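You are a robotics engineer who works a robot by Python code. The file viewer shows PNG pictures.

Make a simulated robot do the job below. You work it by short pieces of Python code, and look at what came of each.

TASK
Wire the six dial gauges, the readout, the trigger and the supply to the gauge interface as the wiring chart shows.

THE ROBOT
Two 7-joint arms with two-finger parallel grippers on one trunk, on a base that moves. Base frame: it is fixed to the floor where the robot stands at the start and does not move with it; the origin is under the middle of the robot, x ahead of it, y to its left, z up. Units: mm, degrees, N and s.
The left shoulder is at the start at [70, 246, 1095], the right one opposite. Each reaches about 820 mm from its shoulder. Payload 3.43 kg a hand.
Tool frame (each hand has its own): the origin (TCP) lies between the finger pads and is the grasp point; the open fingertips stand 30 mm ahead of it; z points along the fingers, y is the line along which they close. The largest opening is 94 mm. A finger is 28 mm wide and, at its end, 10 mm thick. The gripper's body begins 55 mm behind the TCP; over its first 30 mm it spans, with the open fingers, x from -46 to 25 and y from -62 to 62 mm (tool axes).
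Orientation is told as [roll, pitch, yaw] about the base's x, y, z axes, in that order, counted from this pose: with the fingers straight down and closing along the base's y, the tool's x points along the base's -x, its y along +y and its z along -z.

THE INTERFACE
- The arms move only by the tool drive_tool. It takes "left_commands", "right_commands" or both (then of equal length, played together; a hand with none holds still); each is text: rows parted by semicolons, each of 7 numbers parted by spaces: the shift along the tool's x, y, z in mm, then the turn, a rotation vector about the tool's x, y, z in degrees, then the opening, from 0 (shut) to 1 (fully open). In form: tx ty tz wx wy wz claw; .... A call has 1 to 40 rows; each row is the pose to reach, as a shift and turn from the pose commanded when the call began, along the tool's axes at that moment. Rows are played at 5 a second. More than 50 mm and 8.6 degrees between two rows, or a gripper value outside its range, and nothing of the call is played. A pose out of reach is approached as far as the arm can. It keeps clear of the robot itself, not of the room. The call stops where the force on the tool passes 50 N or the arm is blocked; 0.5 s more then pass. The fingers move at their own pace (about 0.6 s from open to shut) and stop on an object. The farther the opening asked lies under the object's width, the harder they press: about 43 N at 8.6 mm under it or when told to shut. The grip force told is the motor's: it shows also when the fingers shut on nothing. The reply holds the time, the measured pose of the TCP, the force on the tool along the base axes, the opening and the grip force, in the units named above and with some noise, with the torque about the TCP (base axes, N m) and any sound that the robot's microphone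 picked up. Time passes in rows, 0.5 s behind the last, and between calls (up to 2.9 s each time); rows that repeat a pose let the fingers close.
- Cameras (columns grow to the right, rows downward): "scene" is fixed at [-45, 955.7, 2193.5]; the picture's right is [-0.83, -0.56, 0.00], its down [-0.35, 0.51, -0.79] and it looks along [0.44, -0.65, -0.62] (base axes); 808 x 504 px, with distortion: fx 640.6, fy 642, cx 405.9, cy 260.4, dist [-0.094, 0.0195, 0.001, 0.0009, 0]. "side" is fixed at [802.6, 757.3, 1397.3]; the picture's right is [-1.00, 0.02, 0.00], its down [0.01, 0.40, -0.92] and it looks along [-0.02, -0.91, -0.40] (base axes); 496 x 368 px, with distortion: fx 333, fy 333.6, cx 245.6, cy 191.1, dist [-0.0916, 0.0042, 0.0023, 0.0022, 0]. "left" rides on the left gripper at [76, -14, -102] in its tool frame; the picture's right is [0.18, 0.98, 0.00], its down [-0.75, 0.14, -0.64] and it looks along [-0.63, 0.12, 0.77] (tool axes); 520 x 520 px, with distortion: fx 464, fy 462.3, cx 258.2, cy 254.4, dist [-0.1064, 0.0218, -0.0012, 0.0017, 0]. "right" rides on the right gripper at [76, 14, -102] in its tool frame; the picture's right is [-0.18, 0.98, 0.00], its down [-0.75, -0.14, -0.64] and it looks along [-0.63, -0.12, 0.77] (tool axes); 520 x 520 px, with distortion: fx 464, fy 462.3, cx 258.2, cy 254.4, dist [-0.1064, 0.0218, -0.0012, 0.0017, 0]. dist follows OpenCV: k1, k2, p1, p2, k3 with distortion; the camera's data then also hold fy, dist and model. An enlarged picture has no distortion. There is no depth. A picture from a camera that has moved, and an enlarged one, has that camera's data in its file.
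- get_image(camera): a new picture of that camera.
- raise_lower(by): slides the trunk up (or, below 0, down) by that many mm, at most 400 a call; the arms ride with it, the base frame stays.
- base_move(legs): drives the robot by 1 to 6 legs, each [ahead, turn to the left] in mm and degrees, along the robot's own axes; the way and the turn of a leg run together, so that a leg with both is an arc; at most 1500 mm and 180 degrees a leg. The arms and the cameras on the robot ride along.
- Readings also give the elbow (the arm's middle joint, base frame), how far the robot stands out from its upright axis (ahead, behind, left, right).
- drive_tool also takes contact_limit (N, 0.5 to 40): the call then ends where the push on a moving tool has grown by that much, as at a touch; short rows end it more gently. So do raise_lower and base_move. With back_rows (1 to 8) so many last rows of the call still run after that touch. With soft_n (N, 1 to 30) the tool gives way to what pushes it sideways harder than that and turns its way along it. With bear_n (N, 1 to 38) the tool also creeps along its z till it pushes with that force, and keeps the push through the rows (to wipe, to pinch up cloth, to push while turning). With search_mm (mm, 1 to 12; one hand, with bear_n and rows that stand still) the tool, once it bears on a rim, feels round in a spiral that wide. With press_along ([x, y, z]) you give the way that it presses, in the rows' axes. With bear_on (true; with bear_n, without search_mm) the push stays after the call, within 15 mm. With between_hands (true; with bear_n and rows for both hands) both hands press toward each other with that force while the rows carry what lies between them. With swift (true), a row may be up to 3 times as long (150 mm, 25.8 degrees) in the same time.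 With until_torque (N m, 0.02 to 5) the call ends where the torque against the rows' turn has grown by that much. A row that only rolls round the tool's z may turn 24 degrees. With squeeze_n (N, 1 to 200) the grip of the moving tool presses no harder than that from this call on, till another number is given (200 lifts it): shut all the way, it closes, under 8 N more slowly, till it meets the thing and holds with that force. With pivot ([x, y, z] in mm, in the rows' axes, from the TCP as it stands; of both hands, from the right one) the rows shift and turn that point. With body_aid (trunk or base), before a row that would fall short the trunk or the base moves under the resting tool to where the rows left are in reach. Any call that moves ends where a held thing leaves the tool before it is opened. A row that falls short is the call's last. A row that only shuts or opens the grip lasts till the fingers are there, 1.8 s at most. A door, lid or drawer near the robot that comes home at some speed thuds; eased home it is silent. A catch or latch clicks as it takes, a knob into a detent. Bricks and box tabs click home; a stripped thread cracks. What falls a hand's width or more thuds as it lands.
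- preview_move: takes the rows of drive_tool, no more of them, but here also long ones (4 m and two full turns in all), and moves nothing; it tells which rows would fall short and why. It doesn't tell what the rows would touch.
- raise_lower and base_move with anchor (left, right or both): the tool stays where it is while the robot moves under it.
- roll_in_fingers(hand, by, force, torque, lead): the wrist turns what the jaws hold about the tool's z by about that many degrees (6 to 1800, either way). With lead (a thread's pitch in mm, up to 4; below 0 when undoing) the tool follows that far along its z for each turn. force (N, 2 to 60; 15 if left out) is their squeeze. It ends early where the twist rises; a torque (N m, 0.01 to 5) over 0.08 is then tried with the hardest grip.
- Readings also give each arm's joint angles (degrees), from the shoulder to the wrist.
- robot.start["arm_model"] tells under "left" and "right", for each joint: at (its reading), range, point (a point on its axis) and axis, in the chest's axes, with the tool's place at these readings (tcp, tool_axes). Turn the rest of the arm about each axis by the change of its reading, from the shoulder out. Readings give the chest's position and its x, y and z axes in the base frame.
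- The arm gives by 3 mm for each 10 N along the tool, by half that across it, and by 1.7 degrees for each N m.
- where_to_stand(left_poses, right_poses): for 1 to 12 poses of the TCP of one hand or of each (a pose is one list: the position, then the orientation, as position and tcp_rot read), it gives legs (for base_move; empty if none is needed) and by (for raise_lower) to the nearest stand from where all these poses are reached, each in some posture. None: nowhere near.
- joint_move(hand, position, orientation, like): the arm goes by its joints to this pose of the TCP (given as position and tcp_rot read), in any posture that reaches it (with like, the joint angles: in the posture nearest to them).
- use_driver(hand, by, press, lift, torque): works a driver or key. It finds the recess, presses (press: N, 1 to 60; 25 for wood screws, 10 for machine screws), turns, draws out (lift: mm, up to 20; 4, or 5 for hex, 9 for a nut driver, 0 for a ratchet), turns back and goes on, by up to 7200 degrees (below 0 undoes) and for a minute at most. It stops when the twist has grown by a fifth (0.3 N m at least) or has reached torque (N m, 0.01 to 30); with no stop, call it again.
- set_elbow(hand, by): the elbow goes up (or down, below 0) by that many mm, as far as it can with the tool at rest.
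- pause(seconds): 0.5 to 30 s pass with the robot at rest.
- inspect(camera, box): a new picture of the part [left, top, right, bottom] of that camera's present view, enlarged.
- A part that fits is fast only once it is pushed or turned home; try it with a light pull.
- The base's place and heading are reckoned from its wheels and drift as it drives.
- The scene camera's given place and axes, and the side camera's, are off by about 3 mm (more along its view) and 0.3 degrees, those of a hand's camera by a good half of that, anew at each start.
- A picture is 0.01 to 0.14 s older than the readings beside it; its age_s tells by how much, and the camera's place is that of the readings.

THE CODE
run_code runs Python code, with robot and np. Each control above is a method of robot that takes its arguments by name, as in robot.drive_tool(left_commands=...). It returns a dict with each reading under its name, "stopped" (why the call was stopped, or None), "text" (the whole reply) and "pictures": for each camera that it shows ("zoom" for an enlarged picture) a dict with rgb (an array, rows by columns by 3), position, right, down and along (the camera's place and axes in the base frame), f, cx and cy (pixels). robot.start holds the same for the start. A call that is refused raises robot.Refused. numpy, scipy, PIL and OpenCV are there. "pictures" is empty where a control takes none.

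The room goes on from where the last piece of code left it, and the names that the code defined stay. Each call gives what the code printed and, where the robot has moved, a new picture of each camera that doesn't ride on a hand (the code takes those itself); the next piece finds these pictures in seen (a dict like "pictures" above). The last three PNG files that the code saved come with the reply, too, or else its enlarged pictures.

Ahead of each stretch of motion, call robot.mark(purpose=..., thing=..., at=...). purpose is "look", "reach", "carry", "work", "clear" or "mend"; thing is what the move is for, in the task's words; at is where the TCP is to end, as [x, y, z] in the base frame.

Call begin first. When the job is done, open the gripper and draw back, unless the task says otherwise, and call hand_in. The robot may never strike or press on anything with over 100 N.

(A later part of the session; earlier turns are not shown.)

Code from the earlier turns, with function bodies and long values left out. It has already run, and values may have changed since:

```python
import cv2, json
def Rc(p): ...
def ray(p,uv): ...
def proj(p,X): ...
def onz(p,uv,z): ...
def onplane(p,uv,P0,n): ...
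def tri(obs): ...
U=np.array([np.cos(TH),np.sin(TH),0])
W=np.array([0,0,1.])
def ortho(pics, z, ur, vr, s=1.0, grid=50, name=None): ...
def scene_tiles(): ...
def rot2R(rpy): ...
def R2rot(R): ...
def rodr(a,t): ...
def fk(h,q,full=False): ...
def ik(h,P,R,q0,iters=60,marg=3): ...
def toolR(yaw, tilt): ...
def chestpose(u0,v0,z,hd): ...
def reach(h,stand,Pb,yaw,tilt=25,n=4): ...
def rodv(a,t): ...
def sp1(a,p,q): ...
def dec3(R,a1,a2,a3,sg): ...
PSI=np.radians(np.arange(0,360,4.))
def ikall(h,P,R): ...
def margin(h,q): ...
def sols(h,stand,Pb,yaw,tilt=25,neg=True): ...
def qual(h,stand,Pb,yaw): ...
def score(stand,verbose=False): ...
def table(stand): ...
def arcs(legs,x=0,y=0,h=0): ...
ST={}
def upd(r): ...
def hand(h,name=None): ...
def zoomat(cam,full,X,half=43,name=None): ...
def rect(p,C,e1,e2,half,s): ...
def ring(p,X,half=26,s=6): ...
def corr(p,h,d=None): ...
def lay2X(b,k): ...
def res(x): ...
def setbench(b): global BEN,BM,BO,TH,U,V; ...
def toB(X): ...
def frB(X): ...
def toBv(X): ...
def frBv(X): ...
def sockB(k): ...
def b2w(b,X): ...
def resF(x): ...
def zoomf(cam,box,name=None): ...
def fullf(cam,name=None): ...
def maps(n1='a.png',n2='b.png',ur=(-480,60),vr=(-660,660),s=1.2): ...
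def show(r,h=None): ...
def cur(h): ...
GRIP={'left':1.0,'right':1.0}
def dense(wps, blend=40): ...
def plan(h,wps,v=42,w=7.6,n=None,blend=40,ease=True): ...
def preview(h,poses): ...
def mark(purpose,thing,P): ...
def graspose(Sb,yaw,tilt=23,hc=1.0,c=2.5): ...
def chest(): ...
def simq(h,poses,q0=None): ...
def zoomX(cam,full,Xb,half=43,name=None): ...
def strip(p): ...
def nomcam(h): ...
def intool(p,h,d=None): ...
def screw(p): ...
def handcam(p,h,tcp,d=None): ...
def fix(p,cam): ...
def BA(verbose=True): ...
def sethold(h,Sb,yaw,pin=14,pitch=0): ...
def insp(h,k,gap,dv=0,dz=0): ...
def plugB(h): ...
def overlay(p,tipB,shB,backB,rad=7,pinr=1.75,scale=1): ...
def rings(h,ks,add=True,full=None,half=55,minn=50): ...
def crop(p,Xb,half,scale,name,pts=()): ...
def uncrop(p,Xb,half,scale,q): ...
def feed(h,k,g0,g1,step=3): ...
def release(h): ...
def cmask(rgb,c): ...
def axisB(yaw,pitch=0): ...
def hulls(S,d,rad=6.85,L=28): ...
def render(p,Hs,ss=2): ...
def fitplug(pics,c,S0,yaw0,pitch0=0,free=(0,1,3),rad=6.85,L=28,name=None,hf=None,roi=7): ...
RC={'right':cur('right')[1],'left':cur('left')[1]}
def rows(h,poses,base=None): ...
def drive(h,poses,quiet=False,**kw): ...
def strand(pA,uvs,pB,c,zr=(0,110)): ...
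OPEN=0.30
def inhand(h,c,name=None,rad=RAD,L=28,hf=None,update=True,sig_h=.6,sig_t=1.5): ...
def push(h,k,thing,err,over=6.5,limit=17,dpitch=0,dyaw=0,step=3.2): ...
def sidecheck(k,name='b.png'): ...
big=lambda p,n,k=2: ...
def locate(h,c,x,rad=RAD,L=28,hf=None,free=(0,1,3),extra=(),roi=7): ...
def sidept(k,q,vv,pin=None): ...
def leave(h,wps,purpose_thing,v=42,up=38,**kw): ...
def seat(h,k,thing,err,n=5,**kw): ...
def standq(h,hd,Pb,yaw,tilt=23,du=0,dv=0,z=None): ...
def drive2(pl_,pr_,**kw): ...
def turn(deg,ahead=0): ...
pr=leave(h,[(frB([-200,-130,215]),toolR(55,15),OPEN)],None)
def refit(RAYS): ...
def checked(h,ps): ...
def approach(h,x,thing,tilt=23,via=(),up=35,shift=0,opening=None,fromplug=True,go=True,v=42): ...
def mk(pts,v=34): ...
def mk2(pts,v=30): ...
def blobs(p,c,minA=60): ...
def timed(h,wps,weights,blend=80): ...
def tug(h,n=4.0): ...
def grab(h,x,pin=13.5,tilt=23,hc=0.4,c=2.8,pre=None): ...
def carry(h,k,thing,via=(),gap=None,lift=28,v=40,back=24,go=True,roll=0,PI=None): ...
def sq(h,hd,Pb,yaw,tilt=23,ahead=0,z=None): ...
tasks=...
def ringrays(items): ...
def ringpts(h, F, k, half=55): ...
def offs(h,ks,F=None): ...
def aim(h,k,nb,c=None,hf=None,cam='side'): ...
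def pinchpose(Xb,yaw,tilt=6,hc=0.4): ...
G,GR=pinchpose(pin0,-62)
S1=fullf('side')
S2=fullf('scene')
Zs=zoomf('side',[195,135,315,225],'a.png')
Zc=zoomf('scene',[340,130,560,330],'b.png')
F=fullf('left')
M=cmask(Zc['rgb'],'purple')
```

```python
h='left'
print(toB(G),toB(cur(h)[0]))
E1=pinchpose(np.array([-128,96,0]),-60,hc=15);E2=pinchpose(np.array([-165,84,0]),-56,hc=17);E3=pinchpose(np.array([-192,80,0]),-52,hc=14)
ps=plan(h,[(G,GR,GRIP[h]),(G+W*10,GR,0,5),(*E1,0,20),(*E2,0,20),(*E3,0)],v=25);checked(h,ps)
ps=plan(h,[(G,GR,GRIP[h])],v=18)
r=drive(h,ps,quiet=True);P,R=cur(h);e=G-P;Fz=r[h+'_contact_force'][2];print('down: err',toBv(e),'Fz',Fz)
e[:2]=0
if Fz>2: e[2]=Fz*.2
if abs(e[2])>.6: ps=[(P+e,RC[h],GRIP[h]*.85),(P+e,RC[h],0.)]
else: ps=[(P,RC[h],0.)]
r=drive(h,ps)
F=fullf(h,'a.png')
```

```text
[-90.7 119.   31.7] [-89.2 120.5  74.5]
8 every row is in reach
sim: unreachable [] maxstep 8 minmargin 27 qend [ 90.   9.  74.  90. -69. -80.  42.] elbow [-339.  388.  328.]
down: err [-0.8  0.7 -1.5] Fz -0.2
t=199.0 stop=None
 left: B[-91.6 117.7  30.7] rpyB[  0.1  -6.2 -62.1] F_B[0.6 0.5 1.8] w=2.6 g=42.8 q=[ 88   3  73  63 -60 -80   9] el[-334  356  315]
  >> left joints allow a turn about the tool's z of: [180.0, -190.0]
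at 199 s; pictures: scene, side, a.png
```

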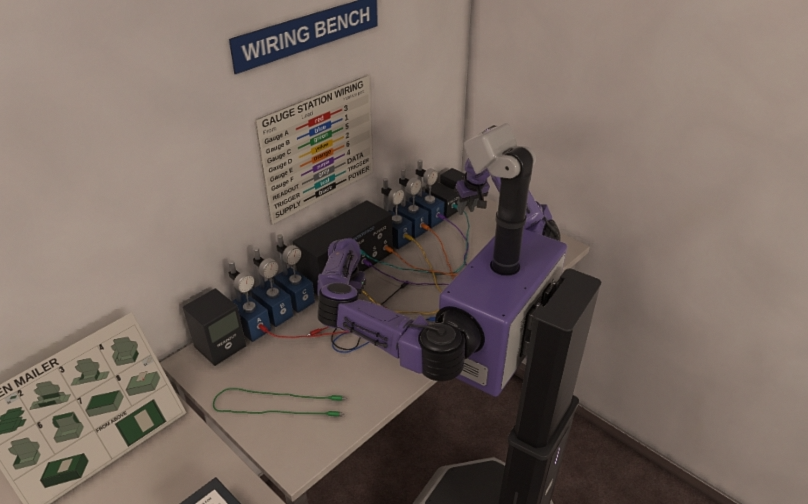

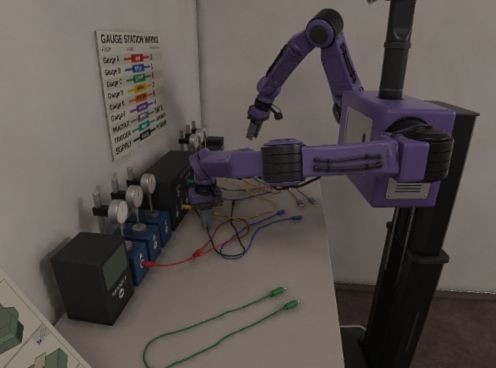

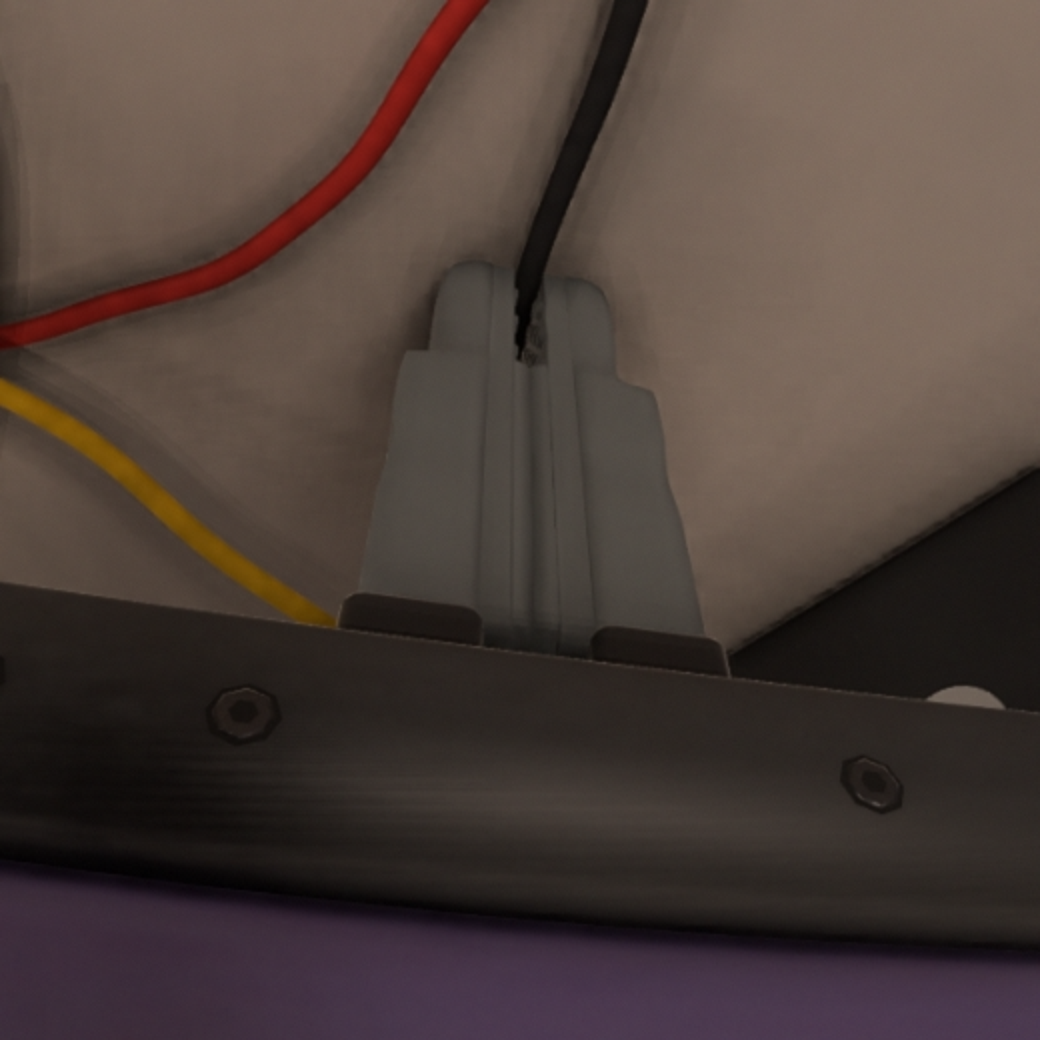

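```python
P,R=cur(h)
ps=plan(h,[(P+W*9-U*3,GR,0,5),(*E1,0,20),(*E2,0,20),(*E3,0)],v=22);checked(h,ps)
mark('work','black lead: draw its plug off the interface face',E3[0])
r=drive(h,ps)
F=fullf(h,'a.png')
Zs=zoomf('side',[180,150,300,240],'b.png')
Zc=zoomf('scene',[290,200,450,340],'c.png')
```

```text
7 every row is in reach
sim: unreachable [] maxstep 7 minmargin 27 qend [ 90.   9.  74.  90. -69. -80.  42.] elbow [-339.  388.  328.]
t=200.8 stop=None
 left: B[-192.1   81.5   44.3] rpyB[ -0.   -6.1 -52.1] F_B[1.1 0.1 0.3] w=2.6 g=42.8 q=[ 96   8  68  90 -66 -74  40] el[-337  382  353]
  >> left joints allow a turn about the tool's z of: [220.0, -170.0]
at 201 s; pictures: scene, side, a.png, b.png, c.png
```

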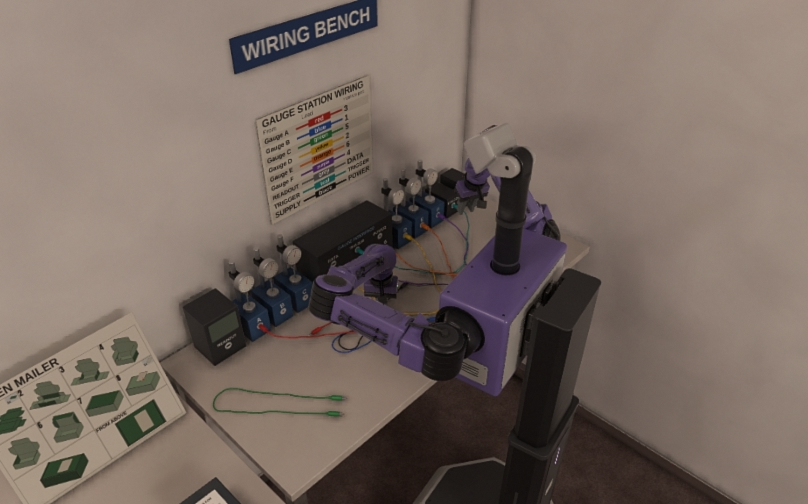

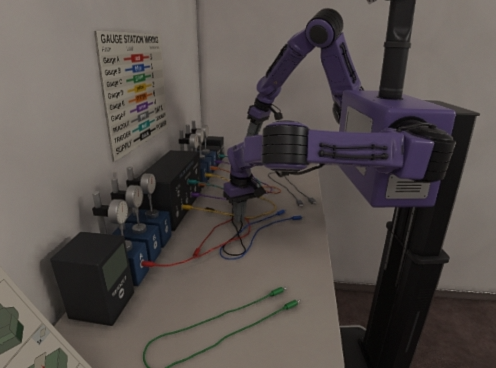

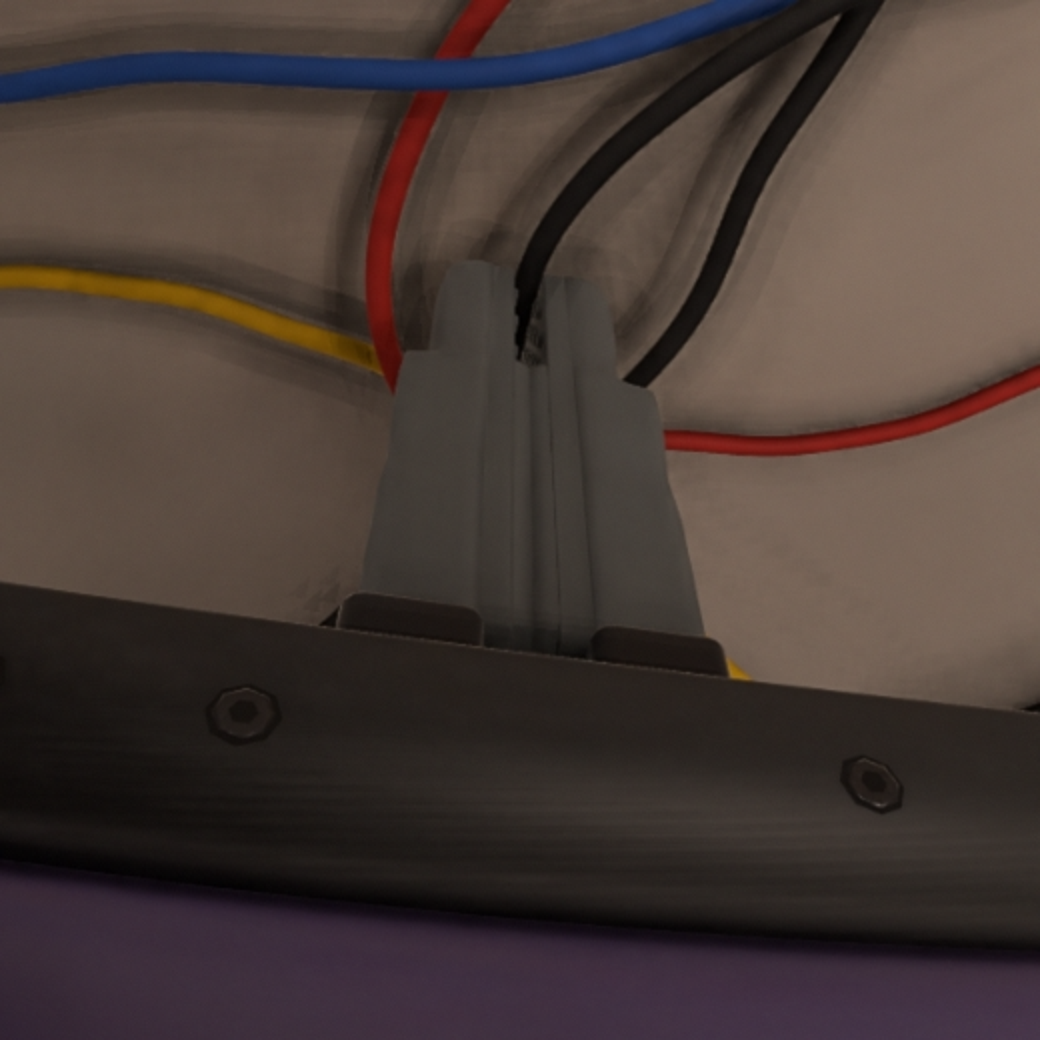

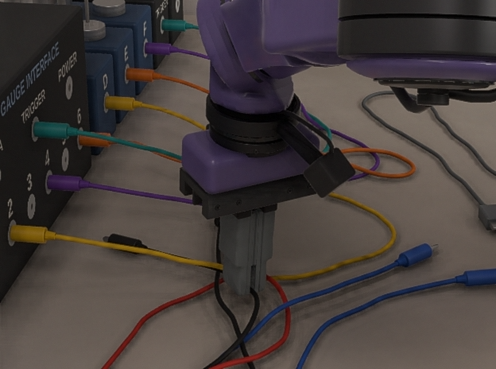

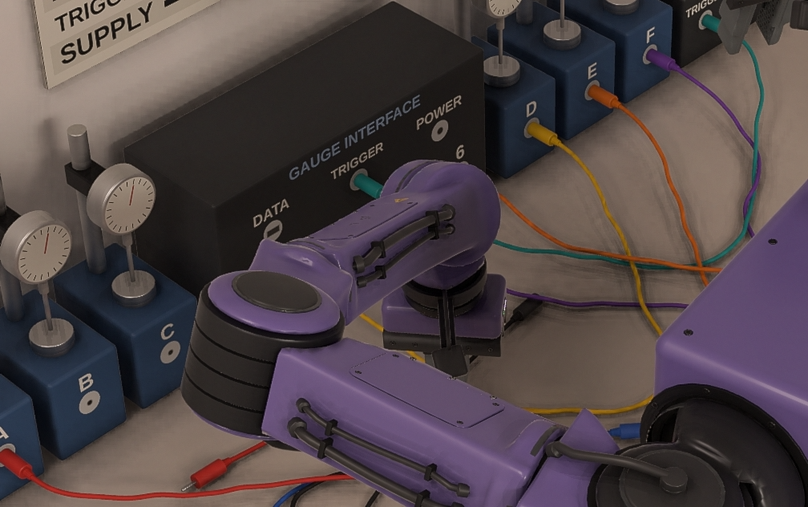

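```python
for uv in [(103,240),(111,240),(140,244),(165,251)]: print(uv,toB(onz(Zs,uv,BO[2]+6)))
Z1=zoomf('side',[198,196,248,233],'a.png')
Z2=zoomf('side',[262,196,312,233],'b.png')
xb1=fitplug([Z2],'blue',[-328,-15,6.3],-135,rad=6.27,name='c.png',roi=14)
xb2=fitplug([Z2],'blue',[-385,20,6.3],-170,rad=6.27,roi=14)
print(tasks)
```

```text
(103, 240) [-53.7   2.2   6. ]
(111, 240) [-60.5   1.1   6. ]
(140, 244) [-86.9   4.8   6. ]
(165, 251) [-110.8   14.3    6. ]
fit blue shoulder [-329.63, -20.5, 6.3] yaw -130.3 pitch 0.0 cost 4.6
fit blue shoulder [-389.49, 16.55, 6.3] yaw -160.6 pitch 0.0 cost 8.0
{'R2': ([-136, 315, 34], 74), 'A': ([-22, 390, 72], 0), 'R1': ([-107, 260, 34], 72), '3': ([-22, 25, 72], 0), 'B1': ([-310, -5, 34], -135), 'B2': ([-355, 33, 34], 180), 'B': ([-22, 305, 72], 0), '1': ([-22, 125, 72], 0), 'g1': ([-323, 402, 34], -140), 'g2': ([-356, 442, 34], -140), 'C': ([-22, 220, 72], 0), '5': ([-22, -75, 72], 0), 'gr1': ([-380, -105, 34], 100), 'gr2': ([-425, -135, 34], 110), 'RO': ([-22, 500, 72], 0), 'DATA': ([-22, 100, 132], 0), 'K1': ([-92, 140, 34], -65), 'K2': ([-147, -52, 34], -86), 'POW': ([-22, -100, 132], 0), 'SUP': ([-22, -560, 72], 0)}
at 201 s; pictures: a.png, b.png, c.png
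```

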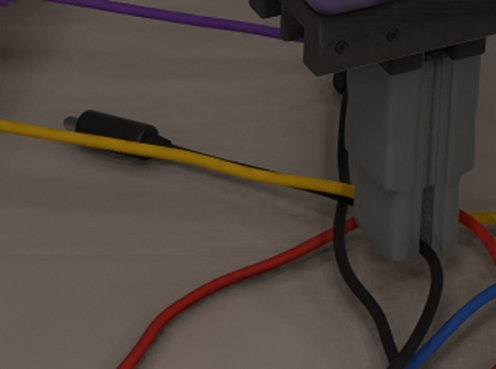

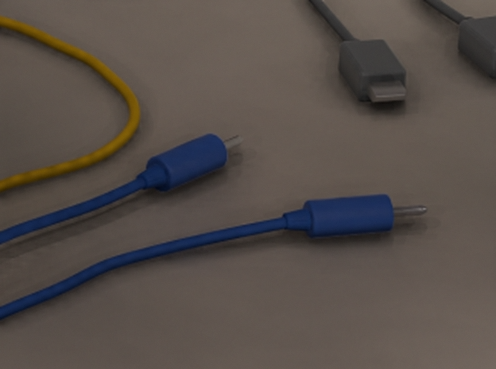

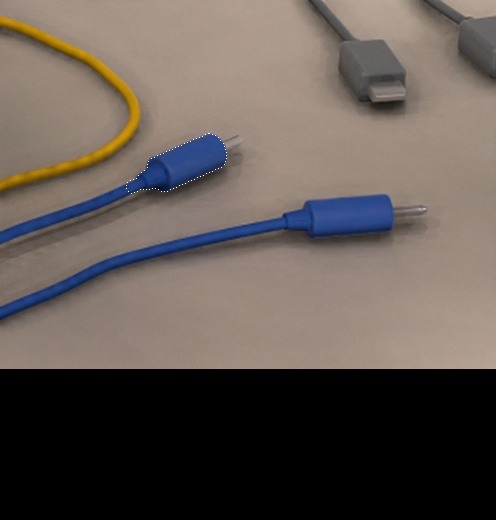

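```python
tasks['K1']=([-105,18,34],-22);tasks['B1']=([-312,0,34],-130);tasks['B2']=([-363,26,34],-161)
import time;t0=time.time()
for hh,keys in (('left',['R1','3','B1','B2','B','1','g1','g2','C','5','gr1','gr2','RO','DATA','K1','K2','POW']),('right',['K1','K2','POW','SUP','3','5','gr1','gr2','DATA','B1','B2','1'])):
    print(hh,' '*3,' '.join('%5s'%k for k in keys))
    for hd in (9.6,0,-8,-17):
        print('%6.1f  '%hd,' '.join('%5d'%sq(hh,hd,*tasks[k]) for k in keys))
print(time.time()-t0)
```

```text
left        R1     3    B1    B2     B     1    g1    g2     C     5   gr1   gr2    RO  DATA    K1    K2   POW
   9.6      23     6    32    32    52    27    31    28    42   -99   -99   -99    44    23    22    15   -99
   0.0      25    26    37    33    55    44    23    21    57   -99   -99   -99    57    41    37    31   -99
  -8.0      26    40    29    26    46    55    18    17    47    18     6   -99    58    54    48    43    13
 -17.0      28    56    21    18    37    44    14    14    38    36    16     9    51    44    38    46    31
right        K1    K2   POW   SUP     3     5   gr1   gr2  DATA    B1    B2     1
   9.6      39    21    43    26    55    46   -99   -99    44    26    20    38
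   0.0      44    16    55    10    40    56   -99   -99    27    35    29    21
  -8.0      31    11    46   -99    26    42     4   -99    12    36    36     3
 -17.0      18     6    30   -99     7    25    12     6   -99    25    28   -99
0.7439041137695312
at 201 s; pictures: none, as the robot has not moved
```

```python
E4=pinchpose(np.array([-207,101,0]),-55,hc=12.5)
ps=plan(h,[(*E4,0)],v=14);ps+=[(*E4,.16),(*E4,.16)]
checked(h,ps)
r=drive(h,ps)
Z1=zoomf('side',[198,196,248,233],'a.png')
F=fullf(h,'b.png')
```

```text
6 every row is in reach
sim: unreachable [] maxstep 2 minmargin 31 qend [ 97.  12.  67.  96. -67. -73.  38.] elbow [-344.  402.  357.]
t=202.3 stop=None
 left: B[-205.8   99.7   43.8] rpyB[  0.2  -6.1 -54.8] F_B[ 0.5  0.3 -0.7] w=14.9 g=0.0 q=[ 97  12  67  96 -67 -73  38] el[-344  397  358]
  >> left_mean force: [0.11, 0.24, 0.39]
  >> right_mean force: [0.29, 0.14, 0.02]
  >> left joints allow a turn about the tool's z of: [220.0, -170.0]
at 202 s; pictures: scene, side, a.png, b.png
```

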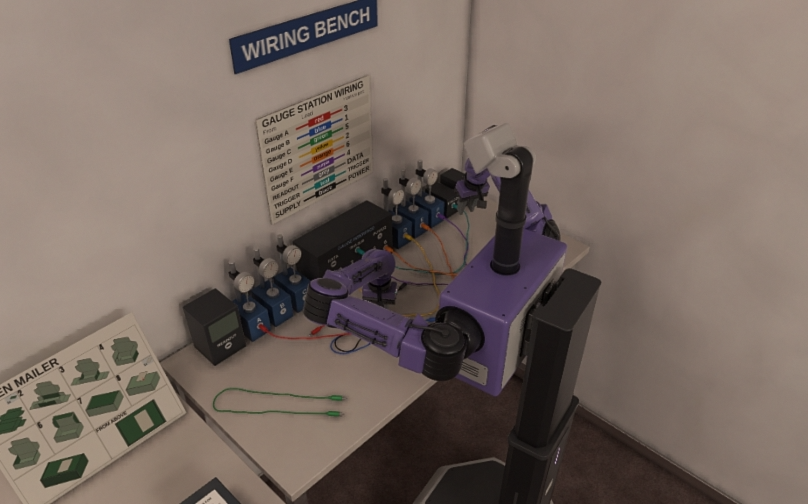

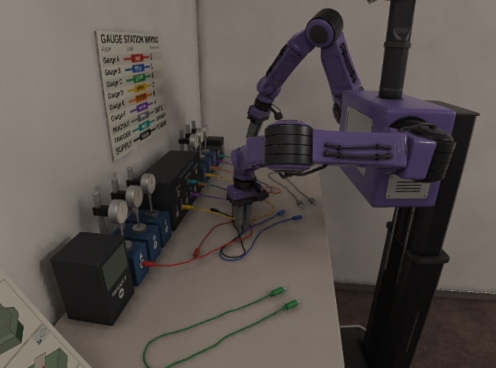

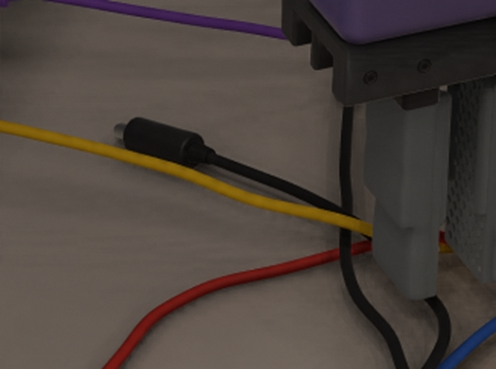

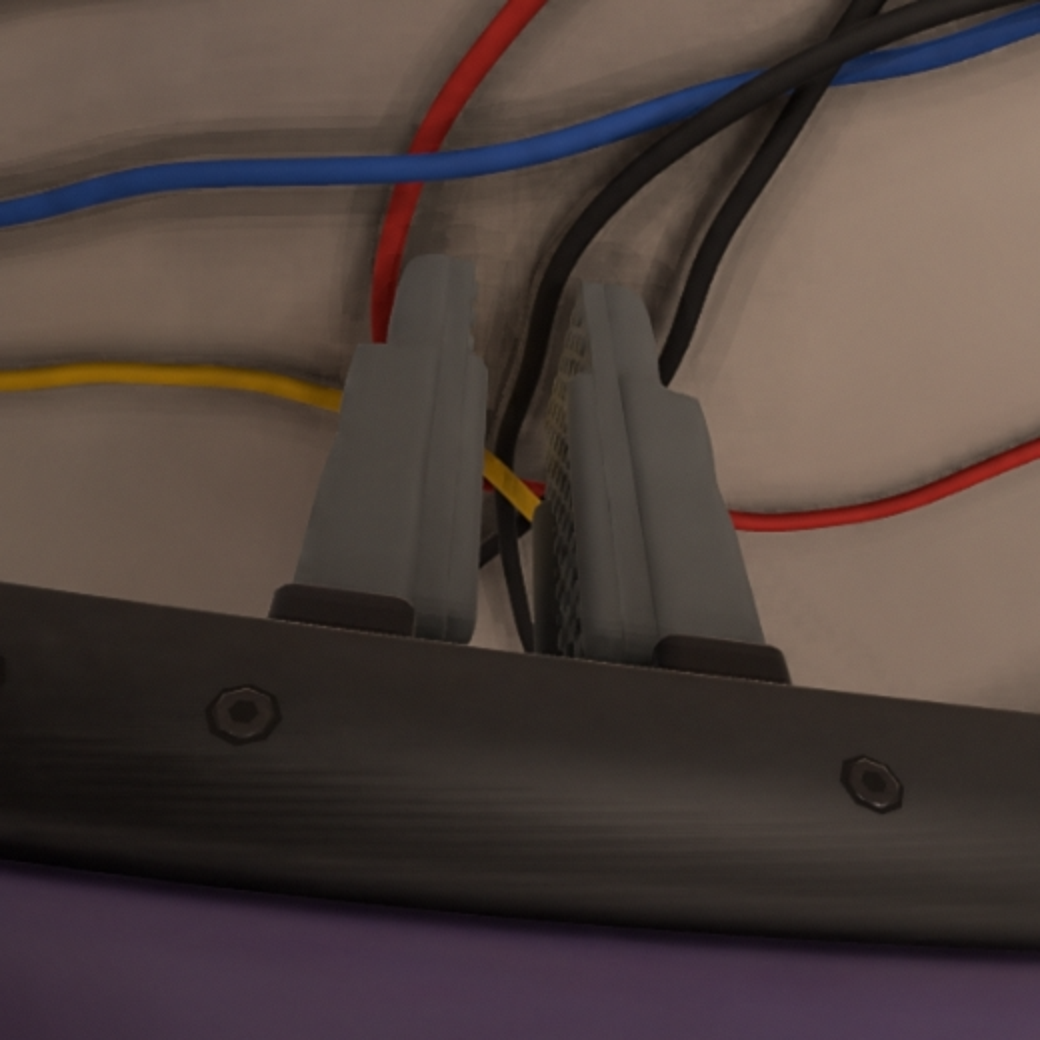

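```python
for uv in [(130,134),(195,150),(270,180)]: print(uv,toB(onz(Z1,uv,BO[2]+6)))
xk=fitplug([Z1],'black',toB(onz(Z1,(133,134),BO[2]+6.3)),-28,rad=6.27,name='a.png',roi=6)
strand(Z1,[(100,9),(180,20),(260,31)],zoomf('scene',[340,230,440,310],'b.png'),'purple')
```

```text
(130, 134) [-78.3   4.7   6. ]
(195, 150) [-103.7   13.3    6. ]
(270, 180) [-134.2   31.4    6. ]
fit black shoulder [-79.09, 4.11, 6.3] yaw -25.6 pitch 0.0 cost 26.9
(100, 9) [[-38.0, -108.0, 0.0], [-84.0, 57.0, 79.0], [-91.0, 83.0, 92.0], [-99.0, 112.0, 105.0]]
(180, 20) [[-79.0, -73.0, 14.0], [-119.0, 90.0, 92.0], [-124.0, 109.0, 102.0], [-126.0, 118.0, 106.0]]
(260, 31) [[-115.0, -47.0, 24.0], [-131.0, 27.0, 60.0], [-138.0, 57.0, 74.0], [-140.0, 68.0, 80.0]]
at 202 s; pictures: a.png, b.png
```

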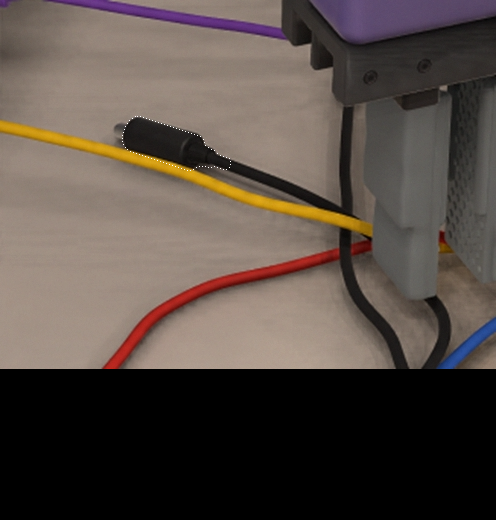

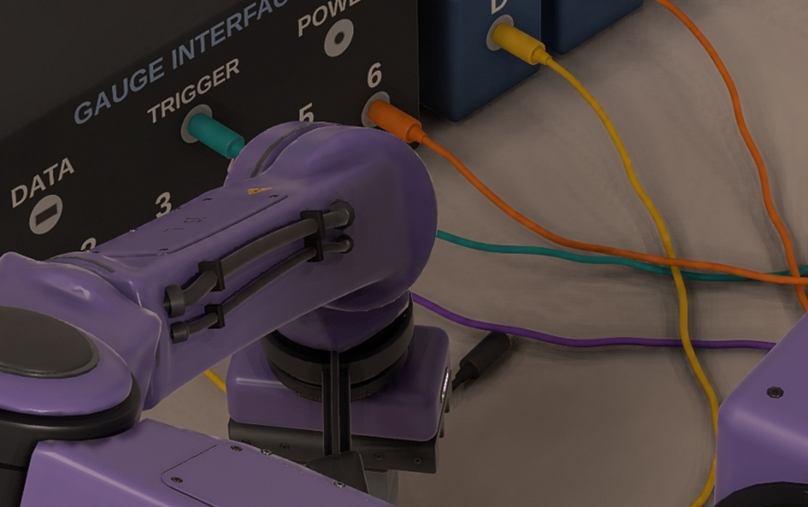

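```python
P,R=cur('left')
pl=plan('left',[(P+W*45,RC['left'],.2,15),(frB([-250,220,130]),toolR(-15,14),OPEN,60),(frB([-255,300,135]),toolR(15,18),OPEN)],v=40)
checked('left',pl)
xk[3]=-26
pr=approach('right',xk,'black plug',via=[(-180,-80,185,-25),(-128,16,125,-26)],fromplug=False,go=False,v=36)
pr=[(cur('right')[0],RC['right'],OPEN)]*2+pr
drive2(pl,pr,dry=True)
print(len(pl),len(pr))
for a,b in zip(pl+[pl[-1]]*10,pr): print(toB(a[0]).round(),toB(b[0]).round())
```

```text
13 every row is in reach
sim: unreachable [] maxstep 8 minmargin 12 qend [122.  50.  54. 132. -78. -79. 108.] elbow [-478.  554.  429.]
13 right hand would fall short: row 4, 5, 6, 7, 8, 9, 10, 11, 12, 13 (row 4: the arm would meet the robot's body; short by 4.0 mm and 0.0 degrees; the last pose is in reach with the trunk moved by -150.0 mm; with body_aid the robot looks for a place from which the rows are in reach)
sim: unreachable [] maxstep 100 minmargin 1 qend [124.  13.  35. 104.  77.  59. -79.] elbow [-279. -171.  474.]
Traceback (most recent call last):
  File "code107", line 5, in <module>
    pr=approach('right',xk,'black plug',via=[(-180,-80,185,-25),(-128,16,125,-26)],fromplug=False,go=False,v=36)
  File "code68", line 9, in approach
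    checked(h,ps)
    ~~~~~~~^^^^^^
  File "code68", line 4, in checked
    if 'every row is in reach' not in t: raise RuntimeError('preview says not in reach')
                                         ^^^^^^^^^^^^^^^^^^^^^^^^^^^^^^^^^^^^^^^^^^^^^^^
RuntimeError: preview says not in reach
at 202 s; pictures: scene, side
```

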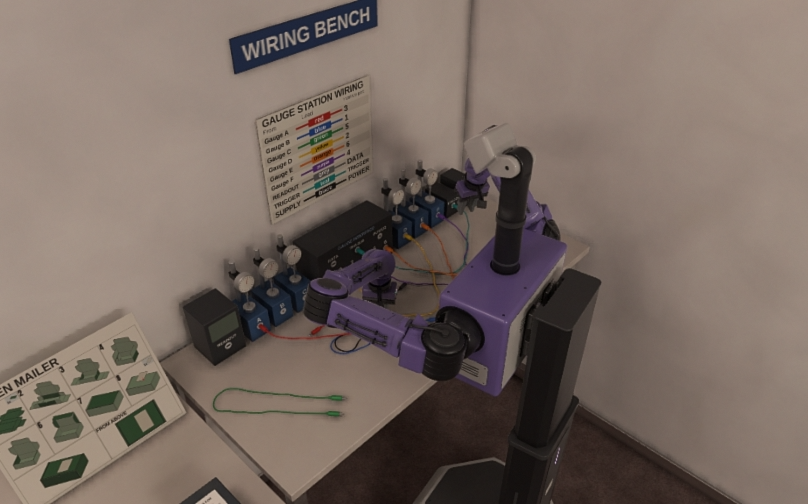

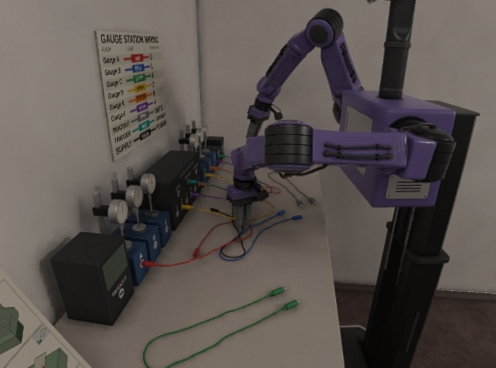

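```python
def fam(h,P,R,step=12):
    c,Rz=chest();Q,E,b=ikall(h,Rz.T@(P-c),Rz.T@R)
    for i in range(len(Q)):
        if Q[i,5]<0 and int(round(b[i,2]))%step==0: print(b[i].round(),Q[i].round(),'el',toB(Rz@E[i]+c).round(),'elC',E[i].round(),'m',int(margin(h,Q[i])))
print(np.degrees(PSI[:3]))
print('now',ST['right_joint angles']);fam('right',*cur('right'))
G,GR=graspose(xk[:3],-26,23)
print('K1');fam('right',G+W*35,GR)
print('POW');fam('right',frB([-46,-100,132]),toolR(0,23))
print('K2');fam('right',frB([-148,-40,34]),toolR(-86,23))
print('SUP');fam('right',frB([-22,-560,72]),toolR(0,23))
```

```text
[0. 4. 8.]
now [158.2, -16.6, -42.0, 130.3, 63.5, -37.9, -33.1]
[ 1. -1. 72.] [ 37. 117. 144. 130. -66. -82.  84.] el [-538. -437.  441.] elC [  19. -513.  106.] m 3
[ 1. -1. 84.] [ 58. 108. 128. 130. -67. -95.  89.] el [-534. -453.  387.] elC [  21. -528.   52.] m 13
[ 1. -1. 96.] [  97.  104.   94.  130.  -67. -108.   93.] el [-525. -457.  332.] elC [  28. -534.   -3.] m 13
[  1.  -1. 108.] [ 139.  107.   57.  130.  -66. -123.   98.] el [-513. -451.  278.] elC [  42. -530.  -57.] m 13
[  1.  -1. 120.] [ 163.  115.   38.  130.  -63. -139.  105.] el [-496. -434.  227.] elC [  61. -516. -108.] m 7
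[ -1.  -1. 108.] [ -41.   73. -123.  130.  -66. -123.   98.] el [-513. -451.  278.] elC [  42. -530.  -57.] m 13
[ -1.  -1. 120.] [ -17.   65. -142.  130.  -63. -139.  105.] el [-496. -434.  227.] elC [  61. -516. -108.] m 5
[ -1.  -1. 228.] [  50.  -22. -134.  130. -162. -163.   29.] el [-328.  -39.  175.] elC [ 296. -158. -160.] m 0
[ -1.  -1. 336.] [159. -15. -41. 130.  61. -36. -32.] el [-426.  -88.  593.] elC [ 191. -189.  258.] m 7
[ -1.  -1. 348.] [167.  -6. -36. 130.  38. -28. -17.] el [-448. -136.  611.] elC [ 161. -232.  276.] m 3
K1
[-1. -1.  0.] [138. -20.  11. 104. -28. -25.  96.] el [-354.  -26.  515.] elC [ 272. -140.  180.] m 2
[-1. -1. 12.] [135. -11.  17. 104. -48. -33. 113.] el [-330.  -66.  516.] elC [ 289. -184.  181.] m 12
[-1. -1. 24.] [132.  -1.  23. 104. -60. -42. 123.] el [-308. -107.  508.] elC [ 303. -228.  173.] m 21
[-1. -1. 36.] [127.   8.  30. 104. -67. -52. 129.] el [-289. -146.  490.] elC [ 315. -270.  155.] m 30
[-1. -1. 48.] [122.  16.  38. 104. -73. -62. 133.] el [-275. -183.  464.] elC [ 323. -308.  129.] m 38
[-1. -1. 60.] [115.  23.  47. 104. -77. -73. 136.] el [-264. -214.  431.] elC [ 328. -341.   96.] m 35
[-1. -1. 72.] [106.  30.  57. 104. -81. -84. 138.] el [-259. -240.  391.] elC [ 328. -367.   56.] m 33
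[-1. -1. 84.] [ 95.  34.  69. 104. -84. -95. 139.] el [-259. -258.  348.] elC [ 325. -385.   13.] m 32
[-1. -1. 96.] [  83.   36.   83.  104.  -87. -105.  140.] el [-264. -268.  302.] elC [ 318. -394.  -33.] m 31
[ -1.  -1. 108.] [  71.   36.   97.  104.  -90. -116.  140.] el [-275. -270.  256.] elC [ 308. -394.  -79.] m 31
[ -1.  -1. 120.] [  59.   34.  111.  104.  -93. -126.  140.] el [-290. -264.  212.] elC [ 294. -385. -123.] m 31
[ -1.  -1. 132.] [  48.   30.  123.  104.  -97. -135.  139.] el [-309. -249.  172.] elC [ 278. -367. -163.] m 24
[ -1.  -1. 144.] [  40.   23.  133.  104. -102. -142.  136.] el [-331. -226.  137.] elC [ 260. -341. -198.] m 13
[ -1.  -1. 156.] [  32.   16.  142.  104. -109. -148.  132.] el [-355. -197.  109.] elC [ 242. -308. -226.] m 4
POW
[ 1. -1. 60.] [ -50.  136. -145.  107.  -76.  -58.   82.] el [-322. -321.  459.] elC [ 252. -436.  124.] m 1
[ 1. -1. 72.] [ -60.  128. -131.  107.  -80.  -68.   85.] el [-321. -346.  417.] elC [ 249. -461.   82.] m 6
[-1. -1.  0.] [144.  -4.  -4. 107.  11. -17.   9.] el [-349. -112.  552.] elC [ 262. -226.  217.] m 18
[-1. -1. 12.] [144.   6.   2. 107. -27. -20.  41.] el [-341. -160.  552.] elC [ 262. -274.  217.] m 25
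[-1. -1. 24.] [143.  16.   9. 107. -50. -27.  62.] el [-335. -207.  542.] elC [ 260. -321.  207.] m 26
[-1. -1. 36.] [141.  26.  16. 107. -63. -37.  73.] el [-329. -250.  523.] elC [ 258. -365.  188.] m 28
[-1. -1. 48.] [137.  35.  24. 107. -71. -47.  79.] el [-325. -289.  494.] elC [ 255. -404.  159.] m 32
[-1. -1. 60.] [130.  44.  35. 107. -76. -58.  82.] el [-322. -321.  459.] elC [ 252. -436.  124.] m 37
[-1. -1. 72.] [120.  52.  49. 107. -80. -68.  85.] el [-321. -346.  417.] elC [ 249. -461.   82.] m 37
[-1. -1. 84.] [105.  57.  68. 107. -83. -79.  86.] el [-322. -361.  371.] elC [ 246. -475.   36.] m 37
[-1. -1. 96.] [ 86.  59.  90. 107. -86. -90.  87.] el [-324. -366.  323.] elC [ 242. -480.  -12.] m 37
[ -1.  -1. 108.] [  67.   57.  113.  107.  -89. -101.   88.] el [-328. -362.  275.] elC [ 239. -475.  -60.] m 34
[ -1.  -1. 120.] [  52.   52.  131.  107.  -92. -111.   88.] el [-333. -348.  230.] elC [ 236. -460. -106.] m 15
[ -1.  -1. 132.] [  42.   44.  145.  107.  -95. -121.   87.] el [-340. -324.  188.] elC [ 234. -436. -147.] m 1
[ -1.  -1. 348.] [143. -15. -11. 107.  48. -22. -18.] el [-357.  -66.  542.] elC [ 263. -179.  207.] m 8
K2
[-1. -1.  0.] [130. -19.   7. 100. -10. -47. 146.] el [-329.  -29.  488.] elC [ 297. -147.  153.] m 3
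[-1. -1. 12.] [128. -10.  14. 100. -25. -52. 158.] el [-308.  -69.  489.] elC [ 311. -191.  154.] m 13
[-1. -1. 24.] [125.  -0.  21. 100. -37. -59. 169.] el [-289. -110.  480.] elC [ 322. -234.  145.] m 3
[-1. -1. 60.] [ 109.   24.   46.  100.  -57.  -89. -171.] el [-257. -217.  406.] elC [ 334. -345.   71.] m 1
[-1. -1. 72.] [ 101.   30.   57.  100.  -61. -100. -166.] el [-256. -243.  368.] elC [ 331. -371.   33.] m 6
[-1. -1. 84.] [  91.   35.   69.  100.  -64. -112. -161.] el [-260. -261.  327.] elC [ 324. -388.   -8.] m 11
[-1. -1. 96.] [  79.   37.   83.  100.  -66. -124. -156.] el [-269. -272.  284.] elC [ 313. -397.  -51.] m 15
[ -1.  -1. 108.] [  67.   37.   97.  100.  -66. -138. -151.] el [-282. -274.  240.] elC [ 300. -397.  -95.] m 21
[ -1.  -1. 120.] [  55.   35.  111.  100.  -64. -153. -143.] el [-299. -268.  199.] elC [ 284. -388. -136.] m 10
SUP
[-1. -1.  0.] [118.  54. -10.  47.  18. -50. -36.] el [-337. -373.  387.] elC [ 228. -485.   52.] m 44
[-1. -1. 12.] [119.  60.   0.  47.   2. -51. -29.] el [-351. -387.  381.] elC [ 212. -496.   46.] m 44
[-1. -1. 24.] [118.  65.  12.  47. -13. -52. -22.] el [-363. -399.  371.] elC [ 198. -505.   36.] m 44
[-1. -1. 36.] [114.  69.  27.  47. -27. -55. -16.] el [-375. -408.  357.] elC [ 185. -513.   22.] m 44
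[-1. -1. 48.] [104.  74.  47.  47. -39. -59. -11.] el [-384. -415.  341.] elC [ 174. -518.    5.] m 44
[-1. -1. 60.] [ 87.  76.  74.  47. -51. -64.  -7.] el [-392. -419.  322.] elC [ 166. -520.  -13.] m 44
[-1. -1. 72.] [ 66.  76. 106.  47. -61. -69.  -4.] el [-396. -420.  303.] elC [ 162. -520.  -33.] m 41
[-1. -1. 84.] [ 49.  74. 133.  47. -70. -75.  -2.] el [-398. -418.  283.] elC [ 160. -518.  -52.] m 13
[ -1.  -1. 168.] [  43.   41. -144.   47. -133. -104.   -9.] el [-342. -337.  199.] elC [ 230. -448. -136.] m 3
[ -1.  -1. 180.] [  47.   37. -135.   47. -144. -105.  -13.] el [-329. -322.  202.] elC [ 246. -436. -133.] m 11
[ -1.  -1. 192.] [  52.   33. -127.   47. -155. -105.  -17.] el [-315. -308.  208.] elC [ 261. -425. -127.] m 9
[ -1.  -1. 240.] [ 73.  26. -94.  47. 157. -93. -37.] el [-274. -276.  267.] elC [ 307. -400.  -68.] m 6
[ -1.  -1. 252.] [ 79.  26. -86.  47. 145. -88. -42.] el [-270. -275.  286.] elC [ 312. -400.  -49.] m 19
[ -1.  -1. 264.] [ 85.  27. -77.  47. 132. -83. -46.] el [-268. -278.  306.] elC [ 313. -403.  -29.] m 31
[ -1.  -1. 276.] [ 90.  28. -69.  47. 120. -78. -49.] el [-269. -283.  326.] elC [ 312. -408.   -9.] m 44
[ -1.  -1. 288.] [ 96.  30. -61.  47. 107. -72. -51.] el [-272. -291.  344.] elC [ 306. -415.    9.] m 44
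[ -1.  -1. 300.] [101.  33. -53.  47.  93. -67. -52.] el [-279. -302.  360.] elC [ 298. -425.   25.] m 44
[ -1.  -1. 312.] [105.  37. -45.  47.  79. -62. -51.] el [-287. -314.  373.] elC [ 287. -436.   38.] m 44
[ -1.  -1. 324.] [110.  41. -36.  47.  65. -58. -50.] el [-298. -329.  382.] elC [ 274. -448.   47.] m 44
[ -1.  -1. 336.] [113.  45. -28.  47.  50. -54. -46.] el [-310. -344.  388.] elC [ 260. -460.   53.] m 44
[ -1.  -1. 348.] [116.  50. -19.  47.  34. -51. -41.] el [-324. -359.  390.] elC [ 244. -473.   55.] m 44
at 202 s; pictures: none, as the robot has not moved
```

```python
def jsim(h,P,R,like,n=10):
    c,Rz=chest();Q,E,b=ikall(h,Rz.T@(P-c),Rz.T@R);q1=Q[np.argmin(((Q-like)**2).sum(1))];q0=np.array(ST[h+'_joint angles'])
    print('q1',q1.round())
    for t in np.linspace(0,1,n+1):
        p,r,pts,_=fk(h,q0+(q1-q0)*t,True);p=Rz@p+c;r=Rz@r
        cs=[toB(p+r@np.array(x)) for x in ([0,0,30],[-46,62,-55],[-46,-62,-55],[25,62,-55],[25,-62,-55])]
        print('tcp',toB(p).round(),'tooldir',toBv(r[:,2]).round(2),'yaw %.0f'%np.degrees(np.arctan2(*toBv(-r[:,0])[[1,0]])),'max u %.0f min z %.0f'%(max(x[0] for x in cs),min(x[2] for x in cs)),'el',toB(Rz@pts[3]+c).round())
    return q1
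q1=jsim('right',frB([-128,16,135]),toolR(-26,23),np.array([130,10,28,108,-68,-48,125]))
```

```text
q1 [139.  10.  32. 111. -58. -56. 126.]
tcp [-184. -311.  212.] tooldir [ 0.3 -0.1 -0.9] yaw -23 max u -137 min z 184 el [-423.  -81.  590.]
tcp [-191. -276.  178.] tooldir [ 0.2 -0.1 -1. ] yaw -22 max u -134 min z 149 el [-410.  -89.  586.]
tcp [-200. -245.  151.] tooldir [ 0.  -0.1 -1. ] yaw -22 max u -135 min z 122 el [-397.  -97.  582.]
tcp [-208. -217.  131.] tooldir [-0.1 -0.1 -1. ] yaw -21 max u -139 min z 101 el [-386. -105.  577.]
tcp [-212. -191.  116.] tooldir [-0.1 -0.2 -1. ] yaw -21 max u -141 min z 87 el [-375. -113.  572.]
tcp [-211. -166.  105.] tooldir [-0.2 -0.2 -1. ] yaw -20 max u -140 min z 77 el [-365. -120.  567.]
tcp [-204. -138.   99.] tooldir [-0.1 -0.3 -0.9] yaw -19 max u -134 min z 71 el [-356. -128.  561.]
tcp [-190. -107.   97.] tooldir [-0.1 -0.3 -0.9] yaw -18 max u -124 min z 69 el [-347. -136.  555.]
tcp [-172.  -71.  101.] tooldir [ 0.1 -0.3 -0.9] yaw -18 max u -111 min z 73 el [-339. -144.  549.]
tcp [-151.  -29.  113.] tooldir [ 0.2 -0.3 -0.9] yaw -21 max u -96 min z 85 el [-332. -153.  543.]
tcp [-128.   16.  135.] tooldir [ 0.3 -0.2 -0.9] yaw -26 max u -82 min z 107 el [-325. -162.  537.]
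at 202 s; pictures: none, as the robot has not moved
```

```python
P,R=cur('left')
pl=plan('left',[(P+W*45,RC['left'],.2,15),(frB([-232,220,120]),toolR(-15,12),OPEN,60),(frB([-225,320,125]),toolR(20,15),OPEN)],v=42)
checked('left',pl)
mark('clear','black lead',pl[-1][0]);drive('left',pl)
h='right'
G,GR=graspose(xk[:3],-26,23)
def jmove(h,P,R,q):
    r=upd(robot.joint_move(hand=h,position=[float(x) for x in P],orientation=[float(x) for x in R2rot(R)],like=[float(x) for x in q]));RC[h]=R;show(r,h);return r
mark('reach','black plug for POWER',G)
r=jmove(h,frB([-122,20,140]),GR,q1)
F=fullf(h,'a.png')
```

```text
13 every row is in reach
sim: unreachable [] maxstep 8 minmargin 21 qend [119.  48.  54. 123. -74. -79. 105.] elbow [-468.  550.  423.]
t=205.4 stop=None
 left: B[-225.2  319.5  125.8] rpyB[  0.2 -14.9  19.8] F_B[ 0.2  0.7 -1.5] w=28.0 g=0.1 q=[124  46  50 123 -73 -75 104] el[-469  542  441]
  >> left joints allow a turn about the tool's z of: [280.0, -70.0]
t=208.6 stop=None
 right: B[-122.6   21.6  140.1] rpyB[ -0.2 -23.1 -26.1] F_B[-0.1  0.4  0.6] w=27.7 g=0.0 q=[141   6  30 110 -53 -53 122] el[-334 -144  545]
at 209 s; pictures: scene, side, a.png
```

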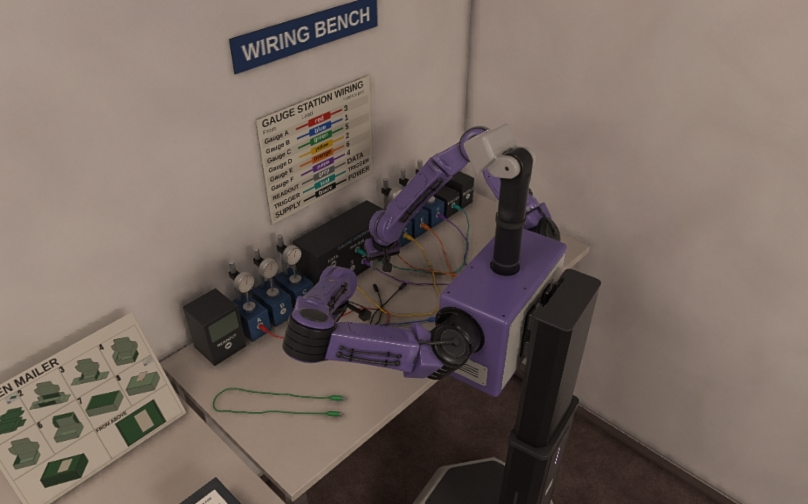

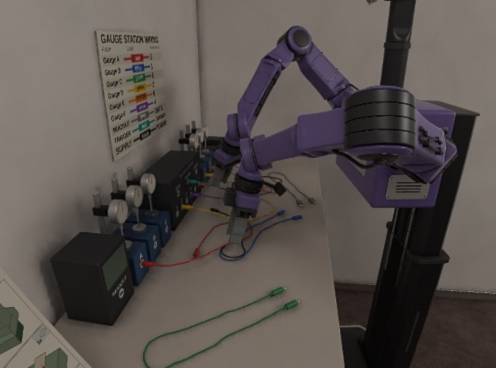

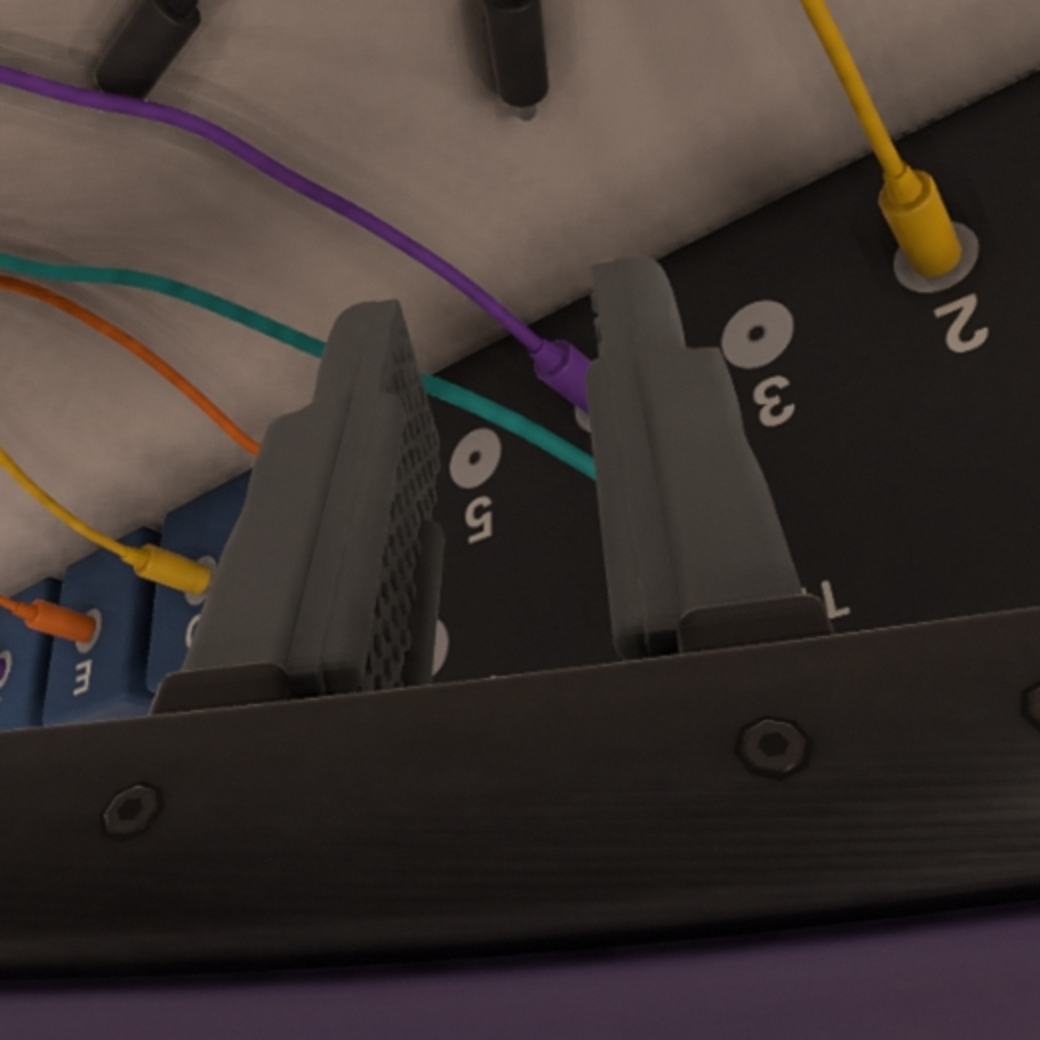

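```python
Za=zoomf(h,[210,0,310,100],'a.png')
Z1=zoomf('side',[203,198,235,222],'b.png')
xk=fitplug([Za,Z1],'black',xk[:3],-26,rad=6.27,name='c.png',roi=5)
for rad in (5.5,5.9,6.6):
    for L in (24,26,28): print(rad,L,end=' ');fitplug([Za,Z1],'black',xk[:3],xk[3],rad=rad,L=L,roi=3)
```

```text
fit black shoulder [-79.56, 4.89, 6.3] yaw -26.1 pitch 0.0 cost 106.5
5.5 24 fit black shoulder [-78.98, 5.4, 6.3] yaw -21.6 pitch 0.0 cost 146.0
5.5 26 fit black shoulder [-78.86, 4.81, 6.3] yaw -23.7 pitch 0.0 cost 141.3
5.5 28 fit black shoulder [-78.72, 4.74, 6.3] yaw -24.1 pitch 0.0 cost 136.5
5.9 24 fit black shoulder [-79.34, 5.09, 6.3] yaw -23.4 pitch 0.0 cost 134.5
5.9 26 fit black shoulder [-79.34, 4.88, 6.3] yaw -24.6 pitch 0.0 cost 125.7
5.9 28 fit black shoulder [-79.15, 4.44, 6.3] yaw -25.8 pitch 0.0 cost 119.6
6.6 24 fit black shoulder [-80.18, 5.15, 6.3] yaw -26.9 pitch 0.0 cost 109.7
6.6 26 fit black shoulder [-80.19, 5.2, 6.3] yaw -27.1 pitch 0.0 cost 101.7
6.6 28 fit black shoulder [-80.0, 5.07, 6.3] yaw -27.3 pitch 0.0 cost 98.6
at 209 s; pictures: a.png, b.png, c.png
```

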